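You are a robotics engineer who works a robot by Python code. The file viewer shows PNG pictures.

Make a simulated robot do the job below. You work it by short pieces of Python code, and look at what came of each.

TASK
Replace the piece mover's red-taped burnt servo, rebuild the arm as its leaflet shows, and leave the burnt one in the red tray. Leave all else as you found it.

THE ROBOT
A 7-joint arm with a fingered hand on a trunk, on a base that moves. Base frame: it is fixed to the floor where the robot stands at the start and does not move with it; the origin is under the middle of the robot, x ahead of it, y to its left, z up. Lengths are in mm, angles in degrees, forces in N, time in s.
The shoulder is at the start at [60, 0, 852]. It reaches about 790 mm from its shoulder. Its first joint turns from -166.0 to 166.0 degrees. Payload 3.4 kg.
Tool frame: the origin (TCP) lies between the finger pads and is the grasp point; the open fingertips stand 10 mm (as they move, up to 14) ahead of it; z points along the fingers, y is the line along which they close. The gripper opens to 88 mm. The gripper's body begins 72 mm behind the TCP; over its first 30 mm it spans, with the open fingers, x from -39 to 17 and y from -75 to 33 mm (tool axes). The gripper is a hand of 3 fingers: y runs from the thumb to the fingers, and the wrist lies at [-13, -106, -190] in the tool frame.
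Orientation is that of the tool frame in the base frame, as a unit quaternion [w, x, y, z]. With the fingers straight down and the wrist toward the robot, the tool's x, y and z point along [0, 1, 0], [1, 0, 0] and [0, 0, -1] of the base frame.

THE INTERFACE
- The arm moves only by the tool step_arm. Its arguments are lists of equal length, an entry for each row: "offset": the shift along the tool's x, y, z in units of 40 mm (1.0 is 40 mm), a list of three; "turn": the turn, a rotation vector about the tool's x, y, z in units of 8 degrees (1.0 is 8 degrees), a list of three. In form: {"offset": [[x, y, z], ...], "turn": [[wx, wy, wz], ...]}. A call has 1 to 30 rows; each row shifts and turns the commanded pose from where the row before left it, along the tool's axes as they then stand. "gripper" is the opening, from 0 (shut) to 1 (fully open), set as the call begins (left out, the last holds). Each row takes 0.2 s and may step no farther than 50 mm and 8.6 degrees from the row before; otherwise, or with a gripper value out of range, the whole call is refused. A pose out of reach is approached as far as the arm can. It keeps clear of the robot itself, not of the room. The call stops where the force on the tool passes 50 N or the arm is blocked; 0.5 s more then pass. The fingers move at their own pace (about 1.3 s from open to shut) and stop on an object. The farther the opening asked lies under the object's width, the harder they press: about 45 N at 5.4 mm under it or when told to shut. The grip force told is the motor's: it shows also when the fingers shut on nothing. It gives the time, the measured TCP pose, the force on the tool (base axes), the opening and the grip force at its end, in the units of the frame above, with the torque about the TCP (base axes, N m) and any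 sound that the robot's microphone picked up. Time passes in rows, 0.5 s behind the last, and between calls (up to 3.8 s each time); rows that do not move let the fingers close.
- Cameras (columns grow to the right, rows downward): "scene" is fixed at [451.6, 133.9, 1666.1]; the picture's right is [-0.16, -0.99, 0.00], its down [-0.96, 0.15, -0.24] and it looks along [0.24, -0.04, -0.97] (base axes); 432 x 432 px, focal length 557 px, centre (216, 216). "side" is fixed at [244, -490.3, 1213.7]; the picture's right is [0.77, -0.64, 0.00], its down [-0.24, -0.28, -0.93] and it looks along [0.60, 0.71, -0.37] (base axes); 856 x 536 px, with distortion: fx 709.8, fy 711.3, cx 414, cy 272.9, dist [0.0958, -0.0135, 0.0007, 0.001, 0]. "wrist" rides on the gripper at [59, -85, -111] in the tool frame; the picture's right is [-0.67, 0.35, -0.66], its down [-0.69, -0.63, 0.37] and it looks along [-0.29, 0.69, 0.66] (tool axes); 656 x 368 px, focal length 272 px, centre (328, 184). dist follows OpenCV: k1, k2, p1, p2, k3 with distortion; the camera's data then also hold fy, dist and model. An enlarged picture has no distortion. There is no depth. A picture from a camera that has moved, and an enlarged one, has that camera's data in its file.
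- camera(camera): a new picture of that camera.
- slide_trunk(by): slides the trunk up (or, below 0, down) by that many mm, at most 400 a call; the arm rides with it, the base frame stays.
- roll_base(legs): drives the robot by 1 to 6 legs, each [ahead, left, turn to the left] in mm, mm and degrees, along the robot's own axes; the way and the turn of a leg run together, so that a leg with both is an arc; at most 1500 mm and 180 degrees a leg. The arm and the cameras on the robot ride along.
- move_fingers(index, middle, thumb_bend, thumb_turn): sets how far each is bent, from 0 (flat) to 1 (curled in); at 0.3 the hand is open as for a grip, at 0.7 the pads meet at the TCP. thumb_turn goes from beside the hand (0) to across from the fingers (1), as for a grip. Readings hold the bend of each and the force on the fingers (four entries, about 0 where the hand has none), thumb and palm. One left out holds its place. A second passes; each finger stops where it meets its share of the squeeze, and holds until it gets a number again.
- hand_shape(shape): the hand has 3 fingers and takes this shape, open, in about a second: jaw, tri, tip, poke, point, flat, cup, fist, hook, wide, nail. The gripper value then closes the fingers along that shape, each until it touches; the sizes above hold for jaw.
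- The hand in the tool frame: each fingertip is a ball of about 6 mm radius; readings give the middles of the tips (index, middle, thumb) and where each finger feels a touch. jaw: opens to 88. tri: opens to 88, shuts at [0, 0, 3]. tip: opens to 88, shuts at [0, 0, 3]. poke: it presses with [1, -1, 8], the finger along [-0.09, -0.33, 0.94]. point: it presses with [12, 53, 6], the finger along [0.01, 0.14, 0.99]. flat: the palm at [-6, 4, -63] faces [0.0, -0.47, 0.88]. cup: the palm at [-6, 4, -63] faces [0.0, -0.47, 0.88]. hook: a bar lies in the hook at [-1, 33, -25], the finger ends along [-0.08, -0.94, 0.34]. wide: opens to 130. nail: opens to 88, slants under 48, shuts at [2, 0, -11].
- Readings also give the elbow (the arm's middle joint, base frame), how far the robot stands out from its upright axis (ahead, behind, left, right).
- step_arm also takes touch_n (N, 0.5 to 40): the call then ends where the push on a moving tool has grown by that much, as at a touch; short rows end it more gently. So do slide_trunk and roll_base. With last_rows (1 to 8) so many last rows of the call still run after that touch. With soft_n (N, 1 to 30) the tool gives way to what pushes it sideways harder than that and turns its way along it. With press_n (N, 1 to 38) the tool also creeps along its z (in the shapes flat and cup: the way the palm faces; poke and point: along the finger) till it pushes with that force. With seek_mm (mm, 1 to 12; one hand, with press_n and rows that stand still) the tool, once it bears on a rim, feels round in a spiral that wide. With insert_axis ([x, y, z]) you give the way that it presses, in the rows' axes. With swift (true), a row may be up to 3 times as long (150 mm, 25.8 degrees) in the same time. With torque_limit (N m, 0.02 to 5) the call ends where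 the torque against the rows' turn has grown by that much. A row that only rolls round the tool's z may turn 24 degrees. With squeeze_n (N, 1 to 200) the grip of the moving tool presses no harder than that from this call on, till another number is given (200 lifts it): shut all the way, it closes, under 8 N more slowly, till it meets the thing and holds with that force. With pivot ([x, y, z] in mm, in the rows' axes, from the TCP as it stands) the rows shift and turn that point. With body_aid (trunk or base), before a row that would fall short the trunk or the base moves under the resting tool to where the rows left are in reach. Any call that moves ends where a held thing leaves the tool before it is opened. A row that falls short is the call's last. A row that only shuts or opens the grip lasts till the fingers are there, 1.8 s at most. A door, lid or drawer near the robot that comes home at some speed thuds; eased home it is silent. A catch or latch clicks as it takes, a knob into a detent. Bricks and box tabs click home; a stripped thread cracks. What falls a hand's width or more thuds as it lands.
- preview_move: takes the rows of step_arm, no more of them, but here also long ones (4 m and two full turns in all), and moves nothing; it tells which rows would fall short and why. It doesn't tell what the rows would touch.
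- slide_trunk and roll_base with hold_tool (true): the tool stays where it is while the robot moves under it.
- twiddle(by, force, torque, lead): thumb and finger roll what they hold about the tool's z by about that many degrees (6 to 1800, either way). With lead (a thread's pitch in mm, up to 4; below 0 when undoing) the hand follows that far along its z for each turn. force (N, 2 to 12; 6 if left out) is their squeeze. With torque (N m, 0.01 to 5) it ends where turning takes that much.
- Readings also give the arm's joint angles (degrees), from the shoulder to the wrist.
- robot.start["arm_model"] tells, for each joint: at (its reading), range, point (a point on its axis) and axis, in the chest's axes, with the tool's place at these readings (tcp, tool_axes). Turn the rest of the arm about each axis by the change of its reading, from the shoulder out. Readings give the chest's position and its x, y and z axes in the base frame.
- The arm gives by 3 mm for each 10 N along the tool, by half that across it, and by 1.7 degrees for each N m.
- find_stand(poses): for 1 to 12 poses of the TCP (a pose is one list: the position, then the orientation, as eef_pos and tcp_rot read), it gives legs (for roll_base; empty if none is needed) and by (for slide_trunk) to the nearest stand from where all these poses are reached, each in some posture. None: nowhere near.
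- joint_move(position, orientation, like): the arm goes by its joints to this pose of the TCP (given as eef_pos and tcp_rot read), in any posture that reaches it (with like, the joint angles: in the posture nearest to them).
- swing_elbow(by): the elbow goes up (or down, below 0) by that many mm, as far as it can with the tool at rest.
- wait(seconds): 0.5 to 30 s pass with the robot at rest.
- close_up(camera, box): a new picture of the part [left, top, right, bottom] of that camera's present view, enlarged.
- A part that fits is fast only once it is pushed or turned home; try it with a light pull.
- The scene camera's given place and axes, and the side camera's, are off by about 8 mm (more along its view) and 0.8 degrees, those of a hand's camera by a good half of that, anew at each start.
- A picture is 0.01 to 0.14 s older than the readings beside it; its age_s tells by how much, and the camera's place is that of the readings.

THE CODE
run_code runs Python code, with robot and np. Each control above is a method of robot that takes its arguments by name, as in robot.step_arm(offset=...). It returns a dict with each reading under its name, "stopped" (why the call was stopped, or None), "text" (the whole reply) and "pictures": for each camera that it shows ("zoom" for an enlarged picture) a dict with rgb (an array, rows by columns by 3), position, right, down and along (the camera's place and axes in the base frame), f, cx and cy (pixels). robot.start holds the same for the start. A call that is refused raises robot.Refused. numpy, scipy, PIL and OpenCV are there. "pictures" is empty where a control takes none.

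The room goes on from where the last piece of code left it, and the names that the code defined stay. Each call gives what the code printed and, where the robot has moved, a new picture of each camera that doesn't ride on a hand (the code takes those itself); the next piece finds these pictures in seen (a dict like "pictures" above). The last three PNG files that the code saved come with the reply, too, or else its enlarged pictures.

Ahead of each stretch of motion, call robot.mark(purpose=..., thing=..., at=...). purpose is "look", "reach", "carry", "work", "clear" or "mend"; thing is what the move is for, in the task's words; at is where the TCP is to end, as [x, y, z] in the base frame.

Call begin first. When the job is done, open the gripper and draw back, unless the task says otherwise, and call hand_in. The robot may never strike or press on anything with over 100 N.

Request:
begin()

```text
The code runs in /workdir/runs/start0.
clock: 0.0
eef_pos: [380.6, -132.0, 956.4]
tcp_rot: [0.0, 0.707, 0.707, -0.001]
contact_force: [0.9, 0.2, -0.4]
torque: [-0.02, 0.02, 0.03]
gripper_width: 87.7
finger_force: 0.1
shape: jaw
bend: [0.3, 0.3, 0.3, 0.97]
finger forces: [0.1, 0.0, 0.0, 0.0, 0.0, 0.0]
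fingertips: [[5.0, 48.8, 2.0], [-9.3, 50.6, 2.6], [-0.3, -50.1, 2.0]]
joint angles: [13.3, -19.6, -15.6, 108.2, 14.2, 58.6, -33.6]
elbow: [4.1, 2.1, 1106.3]
trunk travel left (down, up): [-325.0, 265.0]
robot x, y, heading: [1.3, 1.5, 0.1]
stands out: [444.0, 245.0, 237.0, 237.0]
chest position: [-1.4, 0.8, 849.8]
chest axes: [[1.0, 0.0, 0.0007], [0.0, 1.0, -0.0004], [-0.0007, 0.0004, 1.0]]
at 0 s; pictures: scene, side
```

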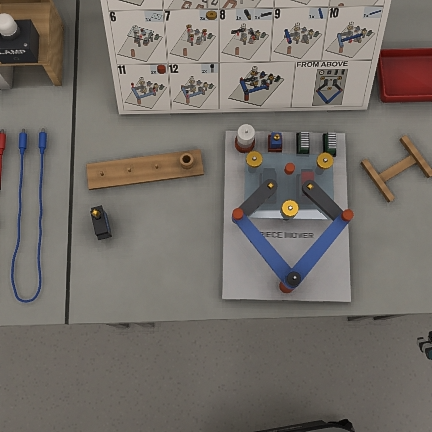

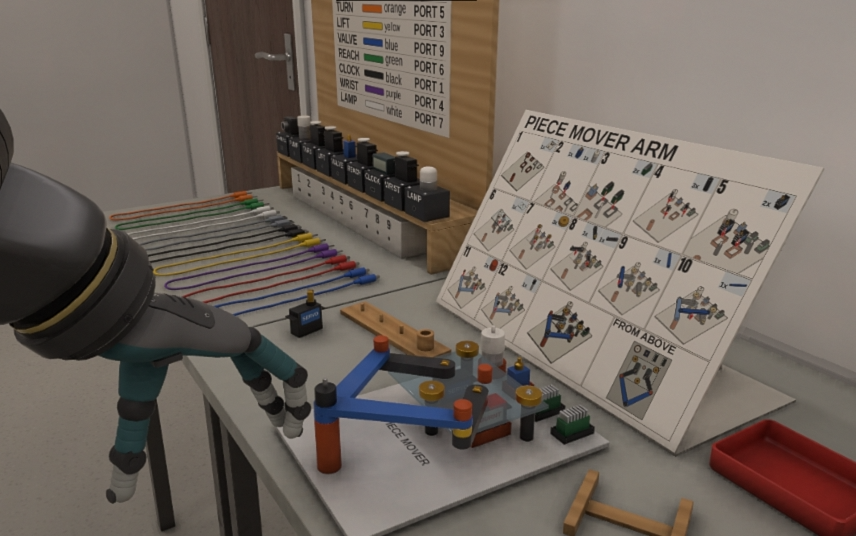

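```python
from PIL import Image
import cv2, json
print(robot.start.keys())
print(robot.start["arm_model"])
for k,v in robot.start["pictures"].items():
    print(k,{a:b for a,b in v.items() if a!='rgb'})
def save(p,name):
    Image.fromarray(p['rgb'] if isinstance(p,dict) else p).save(name)
def zoom(cam,box,name=None):
    r=robot.close_up(camera=cam,box=box)
    p=r['pictures']['zoom']
    if name: save(p,name)
    return p
p=zoom('side',[430,100,830,460],'a.png')
print(p['rgb'].shape,{a:b for a,b in p.items() if a!='rgb'})
p=zoom('scene',[205,110,375,310],'b.png')
print(p['rgb'].shape)
p=zoom('side',[290,300,620,500],'c.png')
```

```text
dict_keys(['stopped', 'text', 'clock', 'eef_pos', 'tcp_rot', 'contact_force', 'torque', 'gripper_width', 'finger_force', 'shape', 'bend', 'finger forces', 'fingertips', 'joint angles', 'elbow', 'trunk travel left (down, up)', 'robot x, y, heading', 'stands out', 'chest position', 'chest axes', 'pictures', 'arm_model'])
{'at': [13.32, -19.58, -15.63, 108.25, 14.24, 58.57, -33.55], 'range': [[-164.0, 164.0], [-84.0, 118.0], [-147.0, 147.0], [2.0, 147.0], [-164.0, 164.0], [-115.0, 115.0], [-172.0, 172.0]], 'point': [[60.5, -0.3, -153.2], [60.6, -0.3, 0.3], [35.2, 5.7, 73.9], [4.0, 3.5, 256.7], [89.8, -45.9, 291.9], [276.1, -145.5, 294.2], [318.2, -145.5, 238.2]], 'axis': [[-0.0007, 0.0004, -1.0], [0.2304, 0.9731, 0.0002], [-0.3254, 0.0769, 0.9424], [0.469, 0.8786, 0.0903], [0.8817, -0.4717, 0.0107], [0.4418, 0.8332, 0.3325], [0.6011, 0.0001, -0.7992]], 'slides': [False, False, False, False, False, False, False], 'tcp': [381.8, -132.8, 104.3], 'tool_axes': [[0.0001, 1.0, 0.0002], [1.0, -0.0001, -0.0009], [-0.0009, 0.0002, -1.0]]}
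scene {'position': array([ 451.6,  133.9, 1666.1]), 'right': array([-0.1555, -0.9878,  0.    ]), 'down': array([-0.9588,  0.151 , -0.2406]), 'along': array([ 0.2377, -0.0374, -0.9706]), 'f': 556.7, 'cx': 216.0, 'cy': 216.0, 'age_s': 0.097}
wrist {'position': array([ 295.8,  -73.9, 1066.9]), 'right': array([ 0.3492, -0.6693,  0.6558]), 'down': array([-0.6284, -0.6864, -0.3659]), 'along': array([ 0.6951, -0.2843, -0.6603]), 'f': 272.5, 'cx': 328.0, 'cy': 184.0, 'age_s': 0.071}
side {'position': array([ 244. , -490.3, 1213.7]), 'right': array([ 0.7662, -0.6426,  0.    ]), 'down': array([-0.2368, -0.2824, -0.9296]), 'along': array([ 0.5974,  0.7123, -0.3685]), 'f': 709.8, 'cx': 414.0, 'cy': 272.9, 'fy': 711.3, 'dist': array([ 0.0958, -0.0135,  0.0007,  0.001 ,  0.    ]), 'model': 'radial', 'age_s': 0.104}
(537, 856, 3) {'position': array([ 244. , -490.3, 1213.7]), 'right': array([ 0.7662, -0.6426,  0.    ]), 'down': array([-0.2368, -0.2824, -0.9296]), 'along': array([ 0.5974,  0.7123, -0.3685]), 'f': 1066.7, 'cx': 211.7, 'cy': 257.9, 'age_s': 0.104}
(432, 432, 3)
at 0 s; pictures: a.png, b.png, c.png
```

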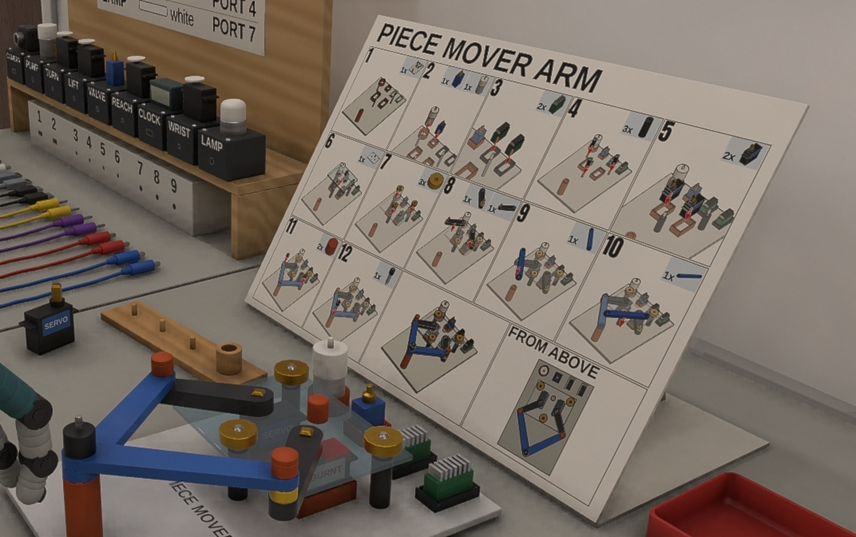

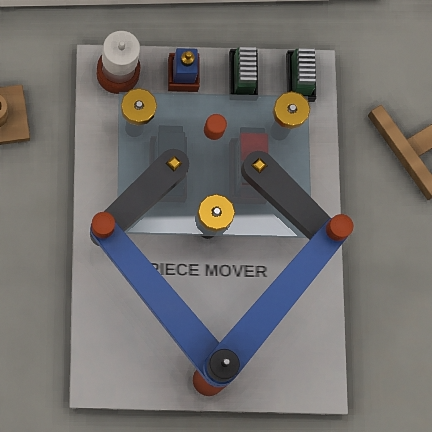

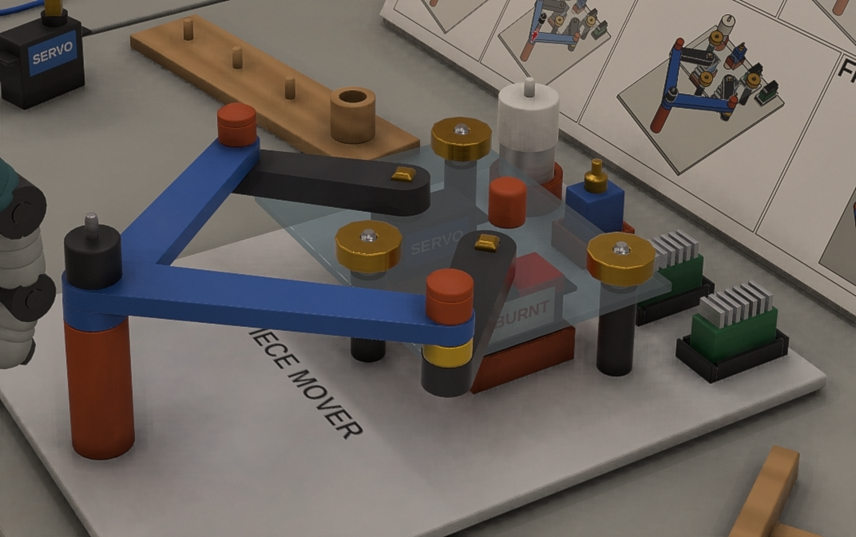

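```python
zoom('scene',[110,0,220,110],'a.png')
zoom('scene',[190,0,300,110],'b.png')
zoom('scene',[280,0,390,110],'c.png')
```

```text
at 0 s; pictures: a.png, b.png, c.png
```

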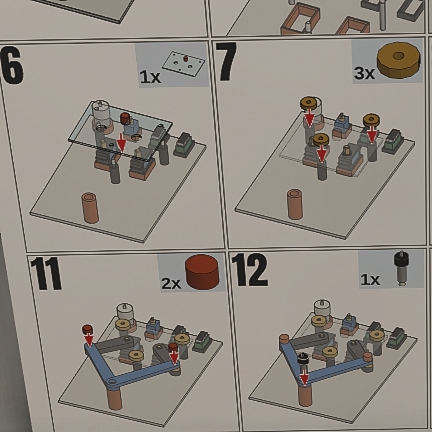

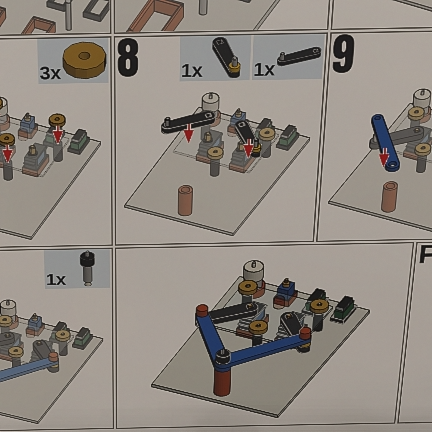

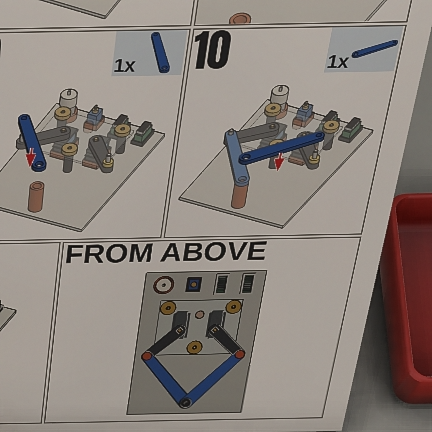

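```python
zoom('side',[490,120,660,230],'a.png')
zoom('side',[630,150,800,290],'b.png')
zoom('side',[460,190,620,300],'c.png')
```

```text
at 0 s; pictures: a.png, b.png, c.png
```

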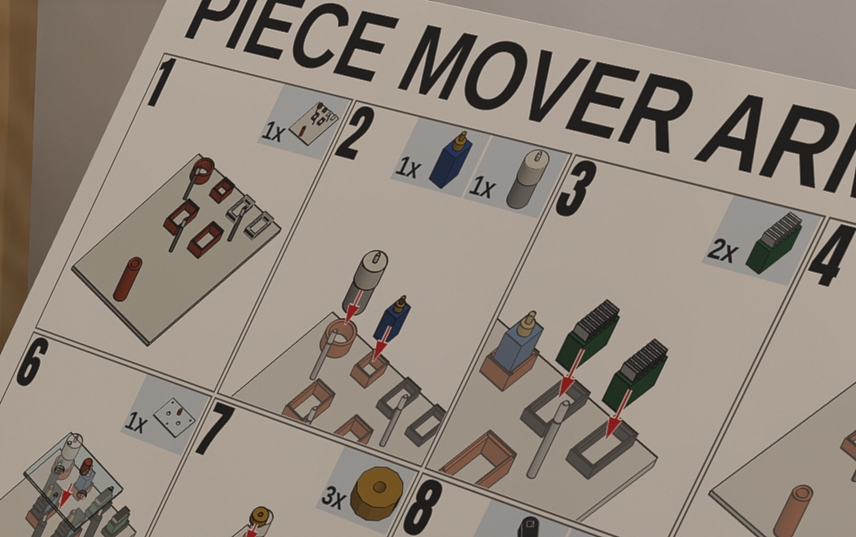

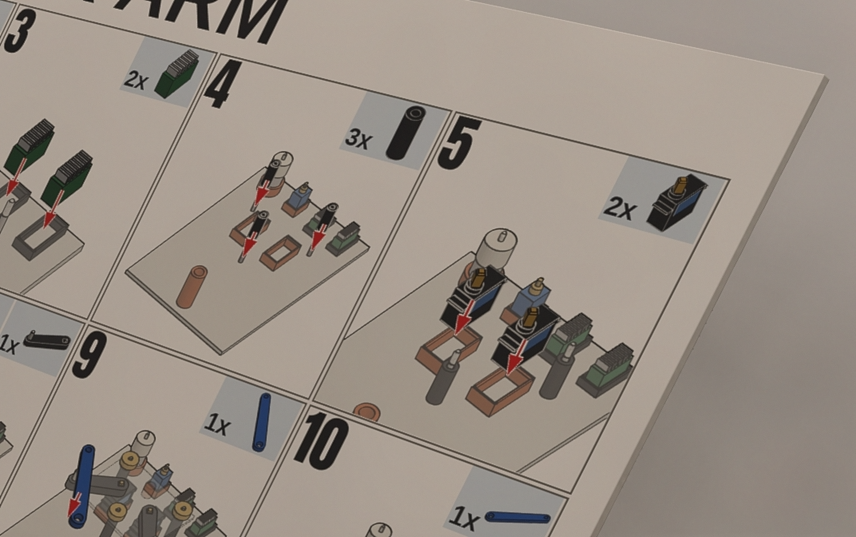

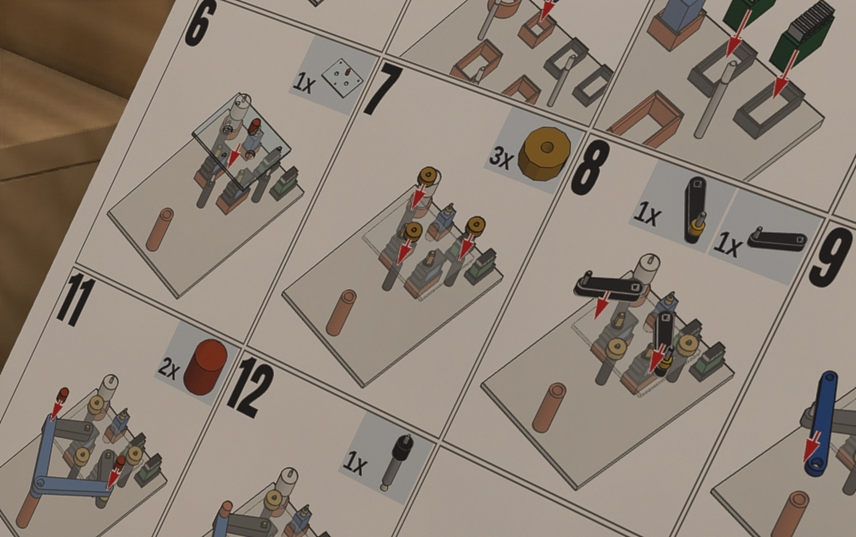

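```python
zoom('side',[590,230,760,340],'a.png')
zoom('side',[435,245,605,365],'b.png')
zoom('side',[570,310,710,420],'c.png')
```

```text
at 0 s; pictures: a.png, b.png, c.png
```

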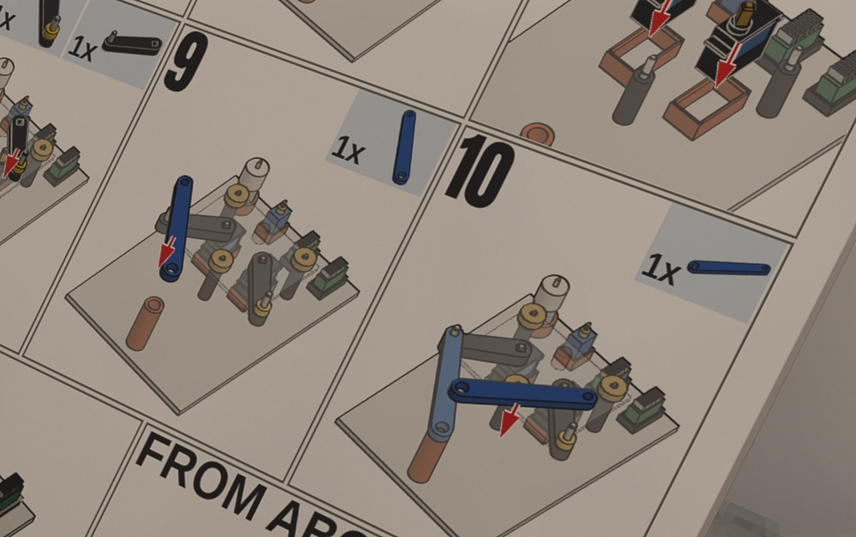

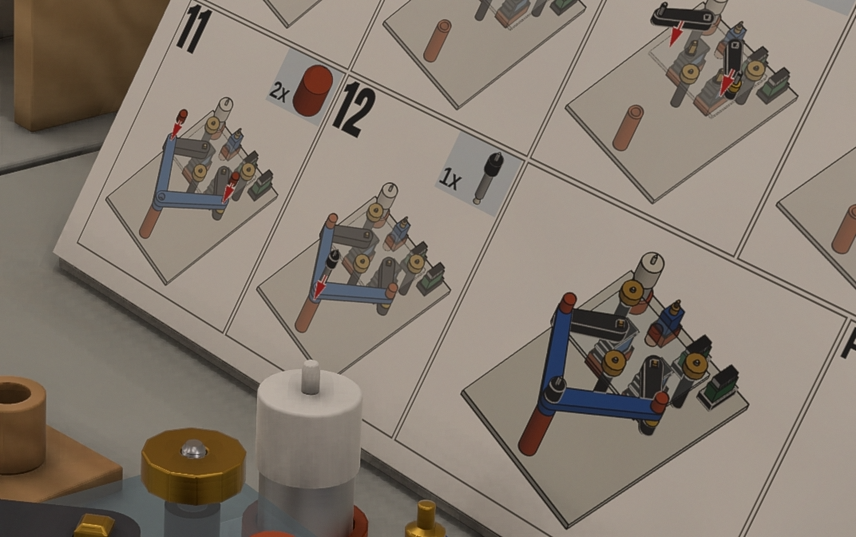

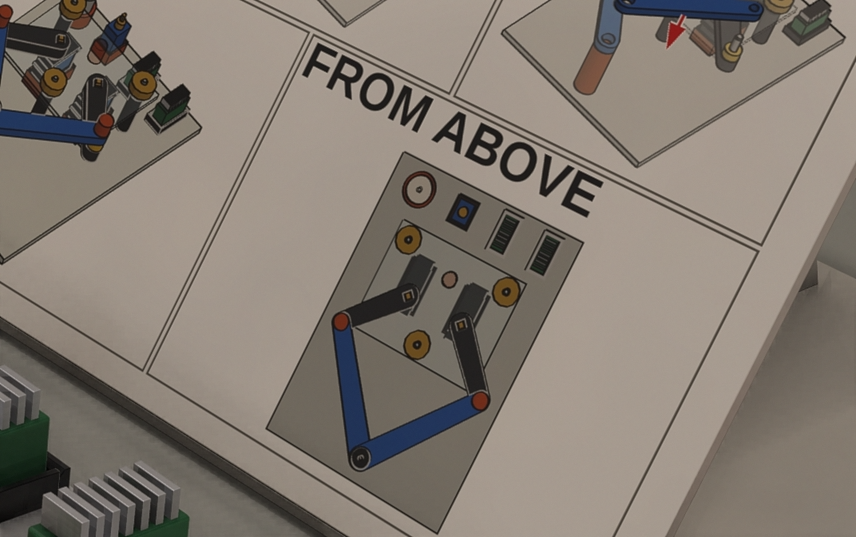

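```python
zoom('side',[300,370,400,480],'a.png')
zoom('side',[410,370,550,460],'b.png')
zoom('side',[365,320,505,408],'c.png')
```

```text
at 0 s; pictures: a.png, b.png, c.png
```

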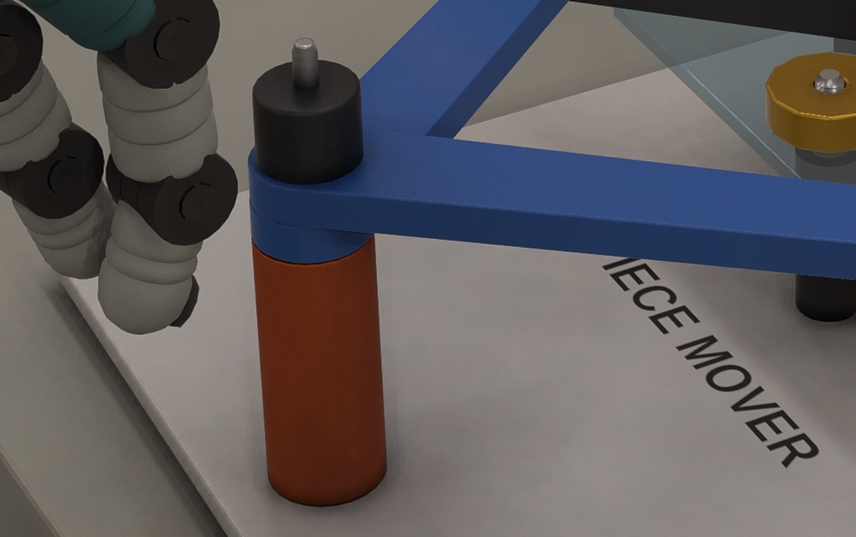

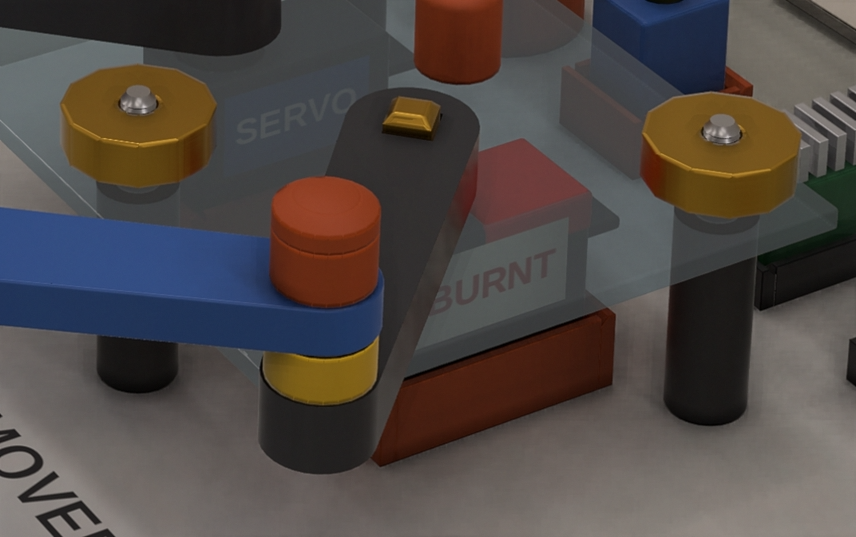

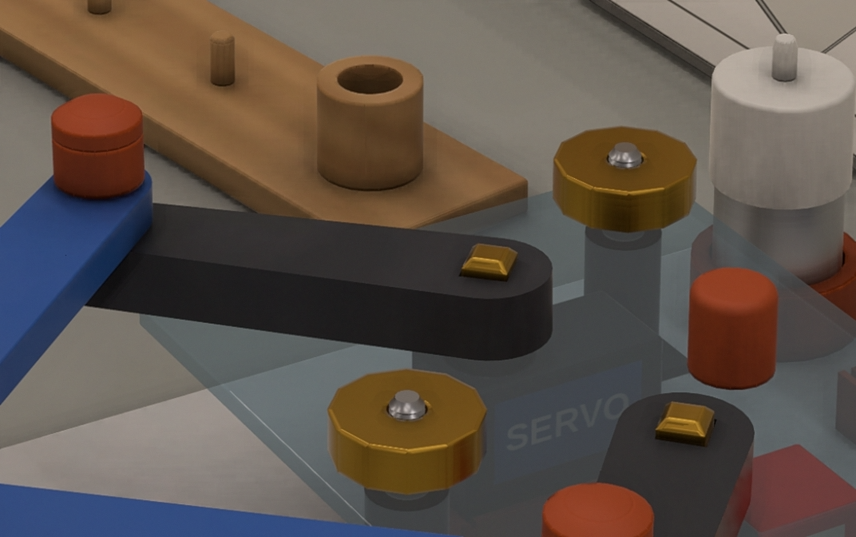

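```python
zoom('side',[275,275,460,370],'a.png')
zoom('scene',[75,125,215,265],'b.png')
zoom('scene',[312,30,432,215],'c.png')
```

```text
at 0 s; pictures: a.png, b.png, c.png
```

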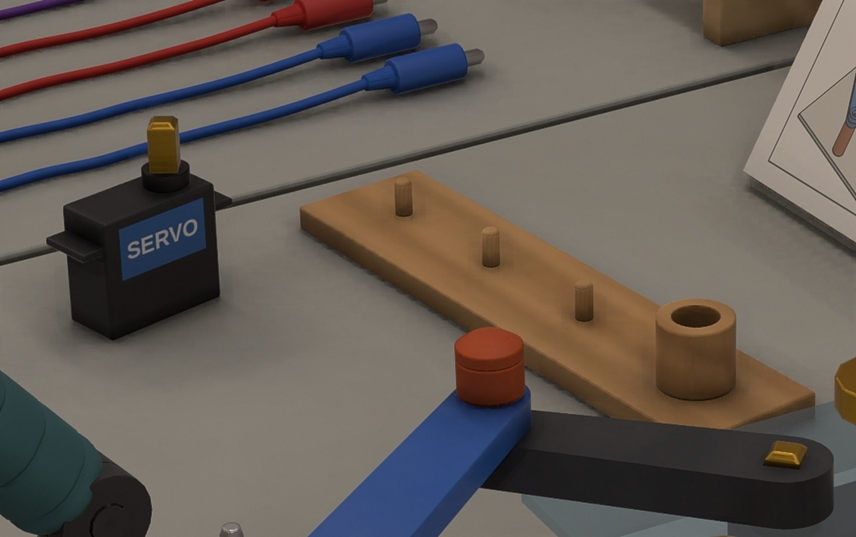

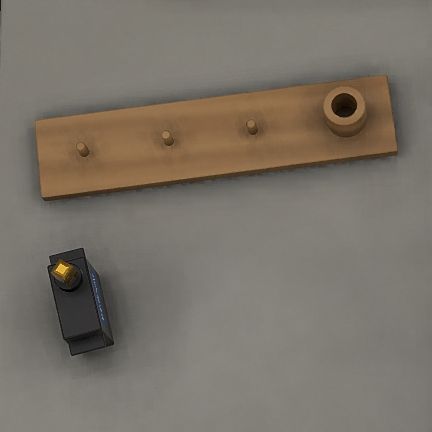

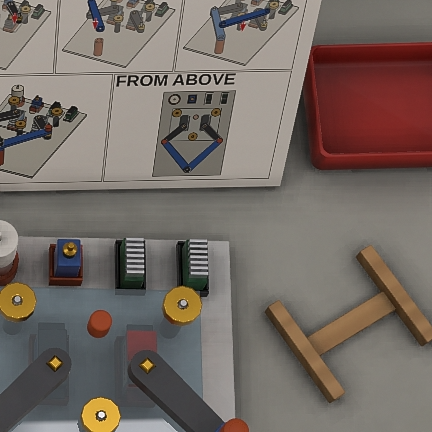

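```python
zoom('scene',[225,145,305,225],'a.png')
zoom('scene',[280,145,360,225],'b.png')
zoom('scene',[252,235,324,307],'c.png')
```

```text
at 0 s; pictures: a.png, b.png, c.png
```

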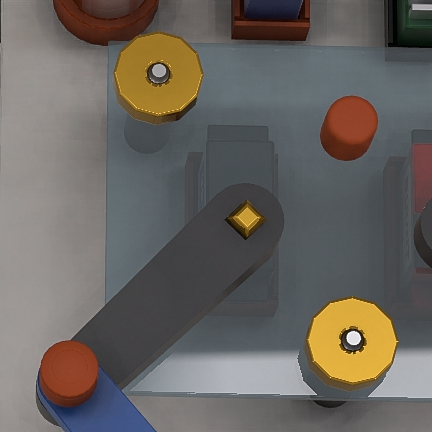

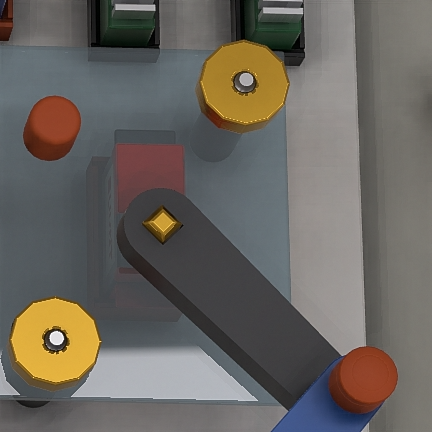

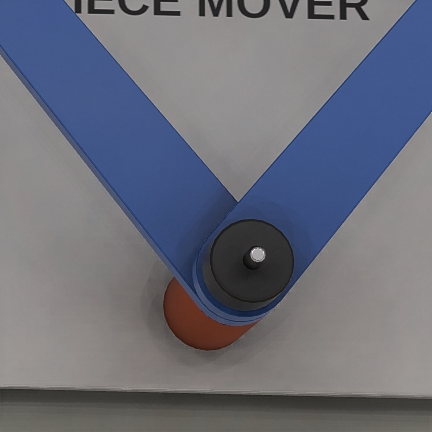

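```python
from scipy.spatial.transform import Rotation as Rot
from scipy.optimize import least_squares
np.set_printoptions(precision=2,suppress=True,linewidth=150)
def ray(p,u,v):
    d=p['along']+p['right']*(u-p['cx'])/p['f']+p['down']*(v-p['cy'])/p['f']
    return np.array(p['position'],float),d/np.linalg.norm(d)
def tri(rays):
    A=np.zeros((3,3));b=np.zeros(3)
    for o,d in rays:
        M=np.eye(3)-np.outer(d,d);A+=M;b+=M@o
    x=np.linalg.solve(A,b)
    return x,[float(np.linalg.norm(np.cross(x-o,d))) for o,d in rays]
def onz(p,u,v,z):
    o,d=ray(p,u,v);return o+d*(z-o[2])/d[2]
def proj(p,X):
    d=np.array(X,float)-p['position']
    return np.array([p['cx']+p['f']*(d@p['right'])/(d@p['along']),p['cy']+p['f']*(d@p['down'])/(d@p['along'])]).T
Z={}
Z['s1']=zoom('side',[300,370,400,480]);Z['s2']=zoom('side',[410,370,550,460]);Z['s3']=zoom('side',[365,320,505,408])
Z['s4']=zoom('side',[275,275,460,370]);Z['s5']=zoom('side',[290,300,620,500])
Z['t4']=zoom('scene',[75,125,215,265]);Z['t5']=zoom('scene',[312,30,432,215])
Z['t1']=zoom('scene',[225,145,305,225]);Z['t2']=zoom('scene',[280,145,360,225]);Z['t3']=zoom('scene',[252,235,324,307]);Z['t6']=zoom('scene',[205,110,375,310])
F={'pintop':[('s1',304.5,42),('t3',257.5,254.5)],
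'studF':[('s2',138,92),('t2',56,338)],
'studR':[('s2',721,121),('t2',246,80)],
'studL':[('s3',625,149),('t1',159,71)],
'shaftR':[('s2',412,106),('t2',162.5,223.5)],
'shaftL':[('s3',490,252),('t1',246,217.5)],
'capR':[('s2',326,206),('t2',365,378)],
'capL':[('s3',97,114),('t1',68.5,371)],
'knob':[('s3',733,285),('t1',352,121)],
'newshaft':[('s4',163,120),('t4',62,269)],
'peg1':[('s4',403,180),('t4',81,146)],
'peg2':[('s4',490,230),('t4',166.5,135)],
'peg3':[('s4',584,284),('t4',251,124)],
'cup':[('s4',696,316),('t4',344,105)],
'baseFR':[('s5',826,376),('t6',335,49)],
'pegbd':[('s4',301,208),('t4',41,198)],
'pegbd2':[('s4',416,171),('t4',35,121)],
'motor':[('s3',785,38),('t6',122,45)],
}
for k,v in F.items():
    x,e=tri([ray(Z[a],u,w) for a,u,w in v]);print(k,x,np.round(e,1))
r=robot.camera(camera='wrist');save(r['pictures']['wrist'],'a.png')
zoom('side',[540,400,856,536],'b.png')
```

```text
pintop [543.93   4.34 881.2 ] [6.5 6.5]
studF [655.5  -16.59 840.67] [7.2 7.2]
studR [723.09 -86.4  840.64] [7.4 7.4]
studL [743.6   23.56 841.06] [7.9 7.9]
shaftR [683.6  -53.05 843.52] [7.6 7.6]
shaftL [695.05   7.12 843.72] [7.7 7.7]
capR [624.7  -93.68 867.6 ] [7.3 7.3]
capL [654.24  66.47 861.15] [7.8 7.8]
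knob [718.94 -28.64 843.68] [7.9 7.9]
newshaft [697.68 281.22 836.23] [8.5 8.5]
peg1 [774.71 270.71 798.06] [9.1 9.1]
peg2 [773.69 225.1  797.63] [8.9 8.9]
peg3 [773.03 179.77 796.79] [8.8 8.8]
cup [772.21 129.14 806.05] [8.5 8.5]
baseFR [ 783.41 -143.84  784.39] [7.2 7.2]
pegbd [753.79 296.95 785.64] [9.4 9.4]
pegbd2 [797.31 295.62 786.09] [9.3 9.3]
motor [789.11  28.27 847.3 ] [8.8 8.8]
at 0 s; pictures: a.png, b.png
```

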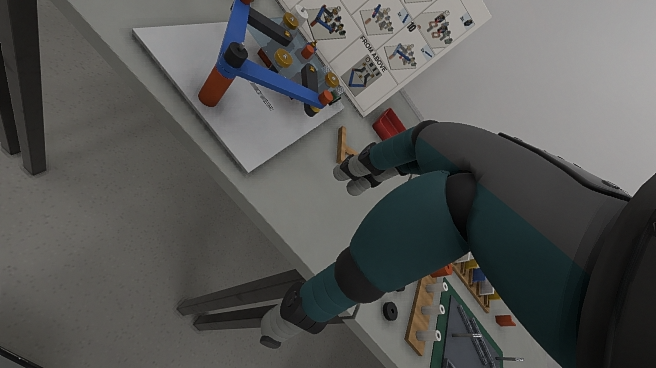

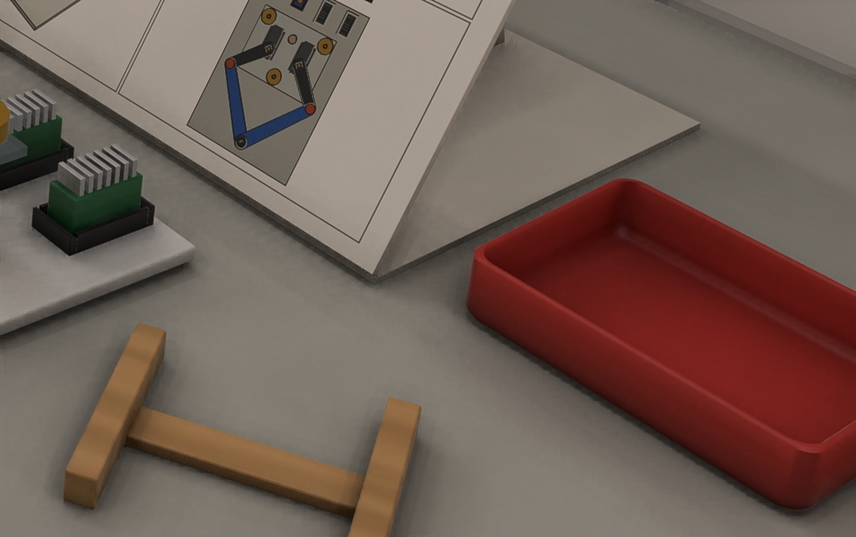

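```python
def q2R(q): return Rot.from_quat([q[1],q[2],q[3],q[0]]).as_matrix()
def R2q(R):
    x,y,z,w=Rot.from_matrix(R).as_quat();return [float(w),float(x),float(y),float(z)]
R0=np.array([[0,1,0],[1,0,0],[0,0,-1.]]).T
def Ry(yaw): return Rot.from_euler('z',yaw,degrees=True).as_matrix()@R0
r=robot.close_up(camera='wrist',box=[190,0,360,120]); print(r.keys()); print(r['text'])
Z['w0']=r['pictures']['zoom'];save(Z['w0'],'a.png');print({a:b for a,b in Z['w0'].items() if a!='rgb'})
Z['w0b']=zoom('wrist',[240,120,440,360],'b.png')
poses=[]
for p,y in [([544,4,870],0),([743,23,836],-60),([723,-86,836],0),([697,281,810],-90),([695,-55,810],80),([774,270,800],0),([800,-290,830],-100),([600,200,790],0),([695,-55,810],-100),([697,281,810],90)]:
    poses.append(p+R2q(Ry(y)))
print(robot.find_stand(poses=poses)['text'])
```

```text
dict_keys(['stopped', 'text', '3.07 times; it has an f, cx and cy of its own', 'pictures'])
3.07 times; it has an f, cx and cy of its own
{'position': array([ 295.8,  -73.9, 1066.9]), 'right': array([ 0.35, -0.67,  0.66]), 'down': array([-0.63, -0.69, -0.37]), 'along': array([ 0.7 , -0.28, -0.66]), 'f': 835.5, 'cx': 490.5, 'cy': 564.3, 'age_s': 0.071}
legs: None
by: None
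at 0 s; pictures: scene, side, a.png, b.png
```

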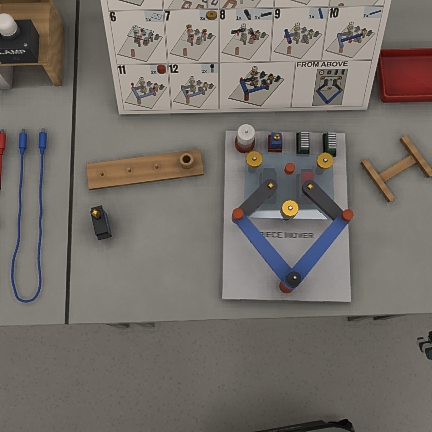

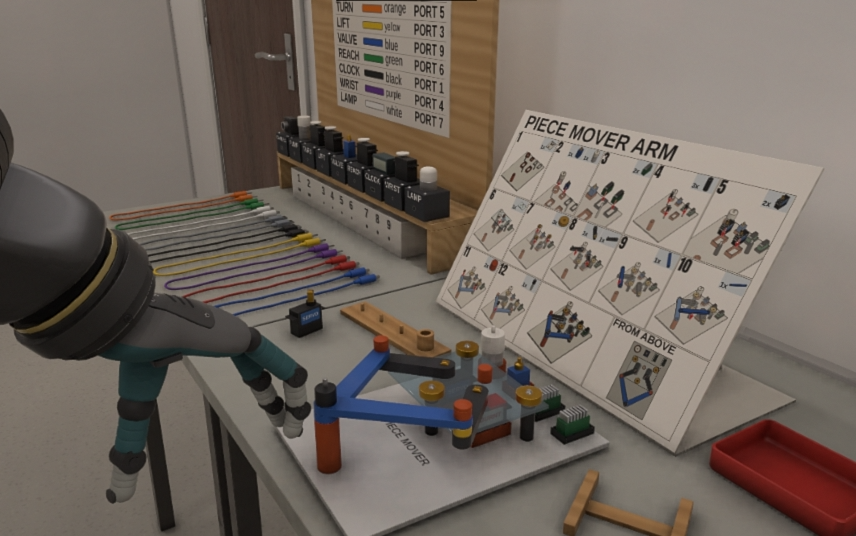

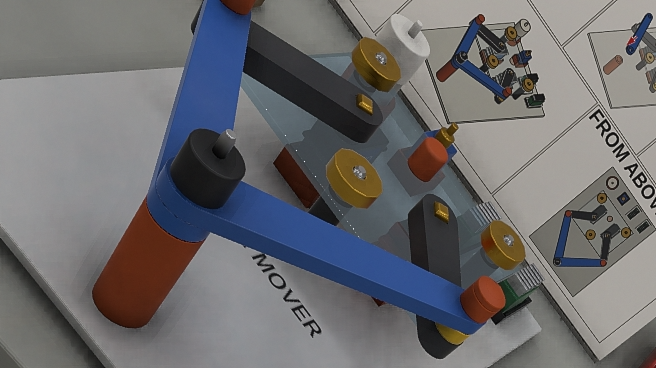

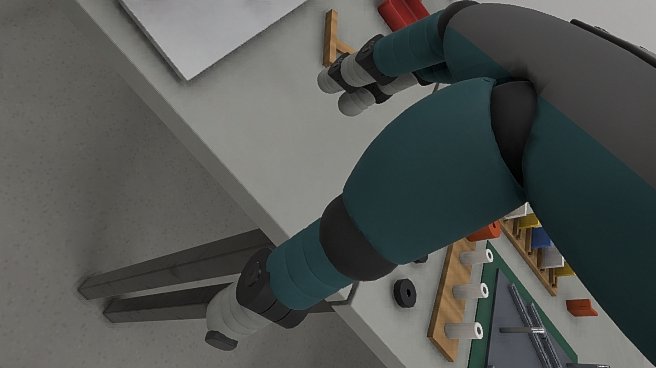

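```python
AM=robot.start['arm_model']
AX=np.array(AM['axis']);AX/=np.linalg.norm(AX,axis=1)[:,None];PT=np.array(AM['point']);AT=np.array(AM['at']);RG=np.array(AM['range'])
def fk(q):
    R=np.eye(3);t=np.zeros(3);pts=[];axs=[]
    for i in range(7):
        pts.append(R@PT[i]+t);axs.append(R@AX[i])
        Ri=Rot.from_rotvec(AX[i]*np.radians(q[i]-AT[i])).as_matrix()
        t=t+R@(PT[i]-Ri@PT[i]);R=R@Ri
    return R@np.array(AM['tcp'])+t,R@np.array(AM['tool_axes']).T,np.array(pts),np.array(axs)
def ik(p,R,q0,it=80):
    q=np.array(q0,float)
    for k in range(it):
        x,Rx,pts,axs=fk(q)
        e=np.r_[p-x,200*Rot.from_matrix(R@Rx.T).as_rotvec()]
        if np.linalg.norm(e)<0.3:break
        J=np.vstack([np.cross(axs,x-pts).T,200*axs.T])
        dq=J.T@np.linalg.solve(J@J.T+100*np.eye(6),e)
        dq=np.degrees(dq);dq*=min(1,15/np.abs(dq).max())
        q=np.clip(q+dq,RG[:,0]+2,RG[:,1]-2)
    return q,np.linalg.norm(e)
for name,p in [('shaftR',[684,-53,825]),('spare',[697,281,810]),('nutL',[743,23,836]),('tray',[800,-290,830]),('pin',[544,4,870])]:
    for y in (-135,-100,-60,-30,0,30,60,80,100,135):
        t=robot.find_stand(poses=[p+R2q(Ry(y))])
        print(name,y,t['text'].replace('\n',' '))
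```

```text
shaftR -135 legs: [[300.0, 0.0, 0.0]] by: 0.0
shaftR -100 legs: [[225.0, 0.0, 0.0]] by: 0.0
shaftR -60 legs: [[150.0, 0.0, 0.0]] by: 0.0
shaftR -30 legs: [[75.0, 0.0, 0.0]] by: 100.0
shaftR 0 legs: [[75.0, 0.0, 0.0]] by: 100.0
shaftR 30 legs: [[150.0, 0.0, 0.0]] by: 0.0
shaftR 60 legs: [[150.0, -75.0, 0.0]] by: 100.0
shaftR 80 legs: [[225.0, 0.0, 0.0]] by: 0.0
shaftR 100 legs: [[225.0, 0.0, 0.0]] by: 100.0
shaftR 135 legs: [[300.0, 0.0, 0.0]] by: 0.0
spare -135 legs: [[300.0, 225.0, 0.0]] by: 0.0
spare -100 legs: [[300.0, 150.0, 0.0]] by: 0.0
spare -60 legs: [[225.0, 150.0, 0.0]] by: 0.0
spare -30 legs: [[150.0, 150.0, 0.0]] by: 0.0
spare 0 legs: [[150.0, 75.0, 0.0]] by: 0.0
spare 30 legs: [[150.0, 75.0, 0.0]] by: 0.0
spare 60 legs: [[150.0, 75.0, 0.0]] by: 100.0
spare 80 legs: [[225.0, 75.0, 0.0]] by: 0.0
spare 100 legs: [[225.0, 75.0, 0.0]] by: 100.0
spare 135 legs: [[300.0, 150.0, 0.0]] by: 0.0
nutL -135 legs: [[300.0, 150.0, 0.0]] by: 100.0
nutL -100 legs: [[300.0, 0.0, 0.0]] by: 0.0
nutL -60 legs: [[225.0, 0.0, 0.0]] by: 0.0
nutL -30 legs: [[150.0, 0.0, 0.0]] by: 100.0
nutL 0 legs: [[150.0, 0.0, 0.0]] by: 0.0
nutL 30 legs: [[150.0, 0.0, 0.0]] by: 100.0
nutL 60 legs: [[225.0, 0.0, 0.0]] by: 0.0
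nutL 80 legs: [[300.0, 0.0, 0.0]] by: 0.0
nutL 100 legs: [[300.0, 0.0, 0.0]] by: 0.0
nutL 135 legs: [[300.0, 0.0, 0.0]] by: 200.0
tray -135 legs: [[525.0, 0.0, 0.0]] by: -100.0
tray -100 legs: [[450.0, 0.0, 0.0]] by: -100.0
tray -60 legs: [[300.0, 0.0, 0.0]] by: 0.0
tray -30 legs: [[300.0, 0.0, 0.0]] by: 0.0
tray 0 legs: [[300.0, 0.0, 0.0]] by: 200.0
tray 30 legs: [[225.0, -225.0, 0.0], [0.0, 0.0, -15.0]] by: 100.0
tray 60 legs: [[225.0, -225.0, 0.0], [0.0, 0.0, -15.0]] by: 100.0
tray 80 legs: [[225.0, -225.0, 0.0], [0.0, 0.0, -15.0]] by: 100.0
tray 100 legs: [[300.0, -600.0, 0.0], [0.0, 0.0, 60.0]] by: 200.0
tray 135 legs: None by: None
pin -135 legs: [[150.0, 0.0, 0.0]] by: 0.0
pin -100 legs: [[75.0, 0.0, 0.0]] by: 100.0
pin -60 legs: [] by: 100.0
pin -30 legs: [] by: 0.0
pin 0 legs: [] by: 0.0
pin 30 legs: [] by: 0.0
pin 60 legs: [[75.0, 0.0, 0.0]] by: 0.0
pin 80 legs: [[75.0, -75.0, 0.0]] by: 0.0
pin 100 legs: [[150.0, 0.0, 0.0]] by: 0.0
pin 135 legs: [[150.0, 0.0, 0.0]] by: 100.0
at 0 s; pictures: scene, side
```

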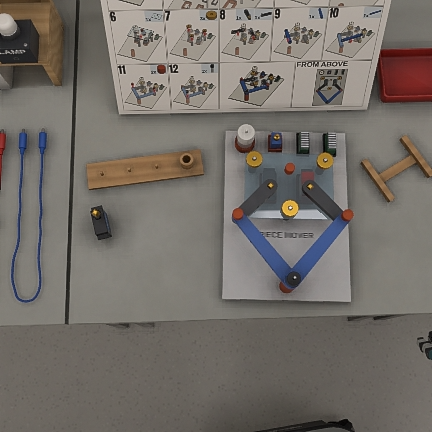

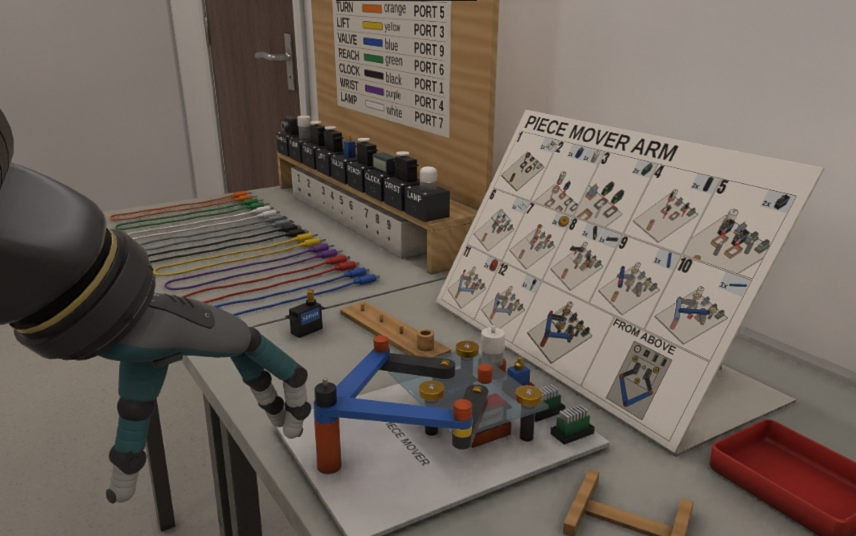

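```python
Z['s6']=zoom('side',[540,400,856,536])
Z['sc']=robot.start['pictures']['scene'];Z['w00']=robot.start['pictures']['wrist']
for k in Z: Z[k]['cam']={'s':'side','t':'scene','w':'wrist'}[k[0]]
Z['sc']['cam']='scene'
Rstart=q2R(robot.start['tcp_rot']);pstart=np.array(robot.start['eef_pos'])
# nominal wrist mount in tool frame
w=Z['w0'];WC=np.array([w['right'],w['down'],w['along']]).T
print(Rstart.T@(w['position']-pstart));np.set_printoptions(precision=4);print((Rstart.T@WC).T);np.set_printoptions(precision=2)
F['pintop'].append(('w0',231,133));F['studF'].append(('w0',361,171));F['studR'].append(('w0',508,240));F['studL'].append(('w0',382,56))
F['shaftR'].append(('w0',442,209));F['shaftL'].append(('w0',366,102));F['capR'].append(('w0',489,294));F['knob'].append(('w0',434,151));F['motor'].append(('w0',420,23))
F['baseFR'].append(('w0',541,327))
def camR(p): 
    M=np.array([p['right'],p['down'],p['along']]).T
    U,_,V=np.linalg.svd(M);return U@V
CAL={'scene':np.zeros(6),'side':np.zeros(6),'wrist':np.zeros(6)}
def corr(p,cal=None):
    c=(cal or CAL)[p['cam']];R=camR(p)
    R2=R@Rot.from_rotvec(np.radians(c[3:])).as_matrix()
    q=dict(p);q['position']=np.array(p['position'])+R@c[:3];q['right'],q['down'],q['along']=R2.T
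    return q
PW={}
def bundle(extra=None,verbose=True):
    names=[k for k in F if len(F[k])>=2]
    x0=np.r_[CAL['scene'],CAL['side'],CAL['wrist'],np.concatenate([tri([ray(corr(Z[a]),u,v) for a,u,v in F[k]])[0] for k in names])]
    def res(x,det=False):
        cal={'scene':x[:6],'side':x[6:12],'wrist':x[12:18]}
        C={a:corr(Z[a],cal) for a in {a for k in names for a,_,_ in F[k]}}
        out=[];D={}
        P={k:x[18+3*i:21+3*i] for i,k in enumerate(names)}
        for k in names:
            for a,u,v in F[k]:
                d=np.linalg.norm(P[k]-C[a]['position'])
                e=(proj(C[a],P[k])-[u,v]);mm=d/C[a]['f']
                s=np.hypot(0.8*mm,0.25)
                out+=list(e*mm/s);D[(k,a)]=e*mm
        out+=list(x[:6]/[6,6,10,.6,.6,.6])+list(x[6:12]/[6,6,10,.6,.6,.6])+list(x[12:18]/[3,3,5,.35,.35,.35])
        if extra: out+=list(extra(P,cal))
        return (P,D) if det else np.array(out)
    s=least_squares(res,x0,loss='soft_l1',f_scale=2.)
    CAL.update({'scene':s.x[:6],'side':s.x[6:12],'wrist':s.x[12:18]})
    P,D=res(s.x,True);PW.update(P)
    if verbose:
        print(CAL)
        for k in names: print(k,P[k],' '.join('%s:%.1f'%(a,np.linalg.norm(D[(k,a)])) for a,_,_ in F[k]))
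def ex(P,cal):
    return [(P['studF'][2]-P['studR'][2])/.1,(P['studF'][2]-P['studL'][2])/.1,(P['shaftR'][2]-P['shaftL'][2])/.1,(P['peg1'][2]-P['peg3'][2])/.3]
bundle(ex)
zt=PW['baseFR'][2]-6
for n,u,v in [('edgeL',0,324),('edgeR',432,312),('basefront',345,420),('leafL',118,114),('leafR',368,110),('tray',385,100),('tray2',432,75),('H',396,168),('plateFL',222,299),('plateFR',351,301),('plateBL',224,131),('plateBR',346,133)]:
    print(n,onz(corr(Z['sc']),u,v,zt))
for n,u,v in [('leg',35,172),('leg',12,152),('leg',186,308),('leg',200,324)]:
    print(n,onz(corr(Z['w00']),u,v,0))
```

```text
[  57.94  -84.96 -110.46]
[[-0.6702  0.3483 -0.6553]
 [-0.6859 -0.6279  0.3678]
 [-0.2834  0.696   0.6597]]
{'scene': array([ 4.89, -7.17,  0.1 , -0.08, -0.01,  0.26]), 'side': array([-2.36, -1.86,  4.82, -0.29, -0.43,  0.08]), 'wrist': array([-1.24,  0.62, -1.65,  0.26,  0.23, -0.03])}
pintop [542.39   2.56 884.1 ] s1:0.5 t3:0.2 w0:0.7
studF [652.93 -17.96 843.61] s2:0.2 t2:0.2 w0:0.3
studR [719.98 -86.8  843.62] s2:0.2 t2:0.3 w0:0.8
studL [740.52  22.4  843.61] s3:0.1 t1:0.3 w0:0.2
shaftR [680.98 -53.81 846.5 ] s2:0.1 t2:0.2 w0:0.3
shaftL [692.26   5.76 846.48] s3:0.0 t1:0.1 w0:0.3
capR [622.41 -94.6  870.87] s2:0.3 t2:0.5 w0:0.4
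capL [652.05  64.7  863.25] s3:0.2 t1:0.2
knob [716.04 -29.54 846.1 ] s3:0.4 t1:0.1 w0:1.3
newshaft [695.69 279.2  836.71] s4:0.1 t4:0.2
peg1 [772.21 268.88 798.75] s4:0.1 t4:0.1
peg2 [770.88 223.16 798.93] s4:0.1 t4:0.1
peg3 [769.97 177.78 798.67] s4:0.1 t4:0.1
cup [769.1  127.45 808.06] s4:0.1 t4:0.1
baseFR [ 779.27 -143.33  788.96] s5:0.8 t6:0.6 w0:1.4
pegbd [751.49 294.97 786.35] s4:0.2 t4:0.4
pegbd2 [794.61 293.66 786.88] s4:0.0 t4:0.0
motor [785.89  26.91 850.08] s3:0.1 t6:0.8 w0:0.5
edgeL [555.57 455.22 782.96]
edgeR [ 465.61 -215.61  782.96]
basefront [330.79 -46.5  782.96]
leafL [877.81 231.25 782.96]
leafR [ 816.29 -193.36  782.96]
tray [ 829.79 -226.47  782.96]
tray2 [ 862.83 -318.35  782.96]
H [ 706.46 -216.04  782.96]
plateFL [538.35 106.42 782.96]
plateFR [502.7  -93.88 782.96]
plateBL [817.88  56.95 782.96]
plateBR [ 781.05 -147.01  782.96]
leg [574.   294.56   0.  ]
leg [581.07 369.77   0.  ]
leg [ 507.89 -300.72    0.  ]
leg [ 492.7  -372.15    0.  ]
at 0 s; pictures: 091_zoom.png
```

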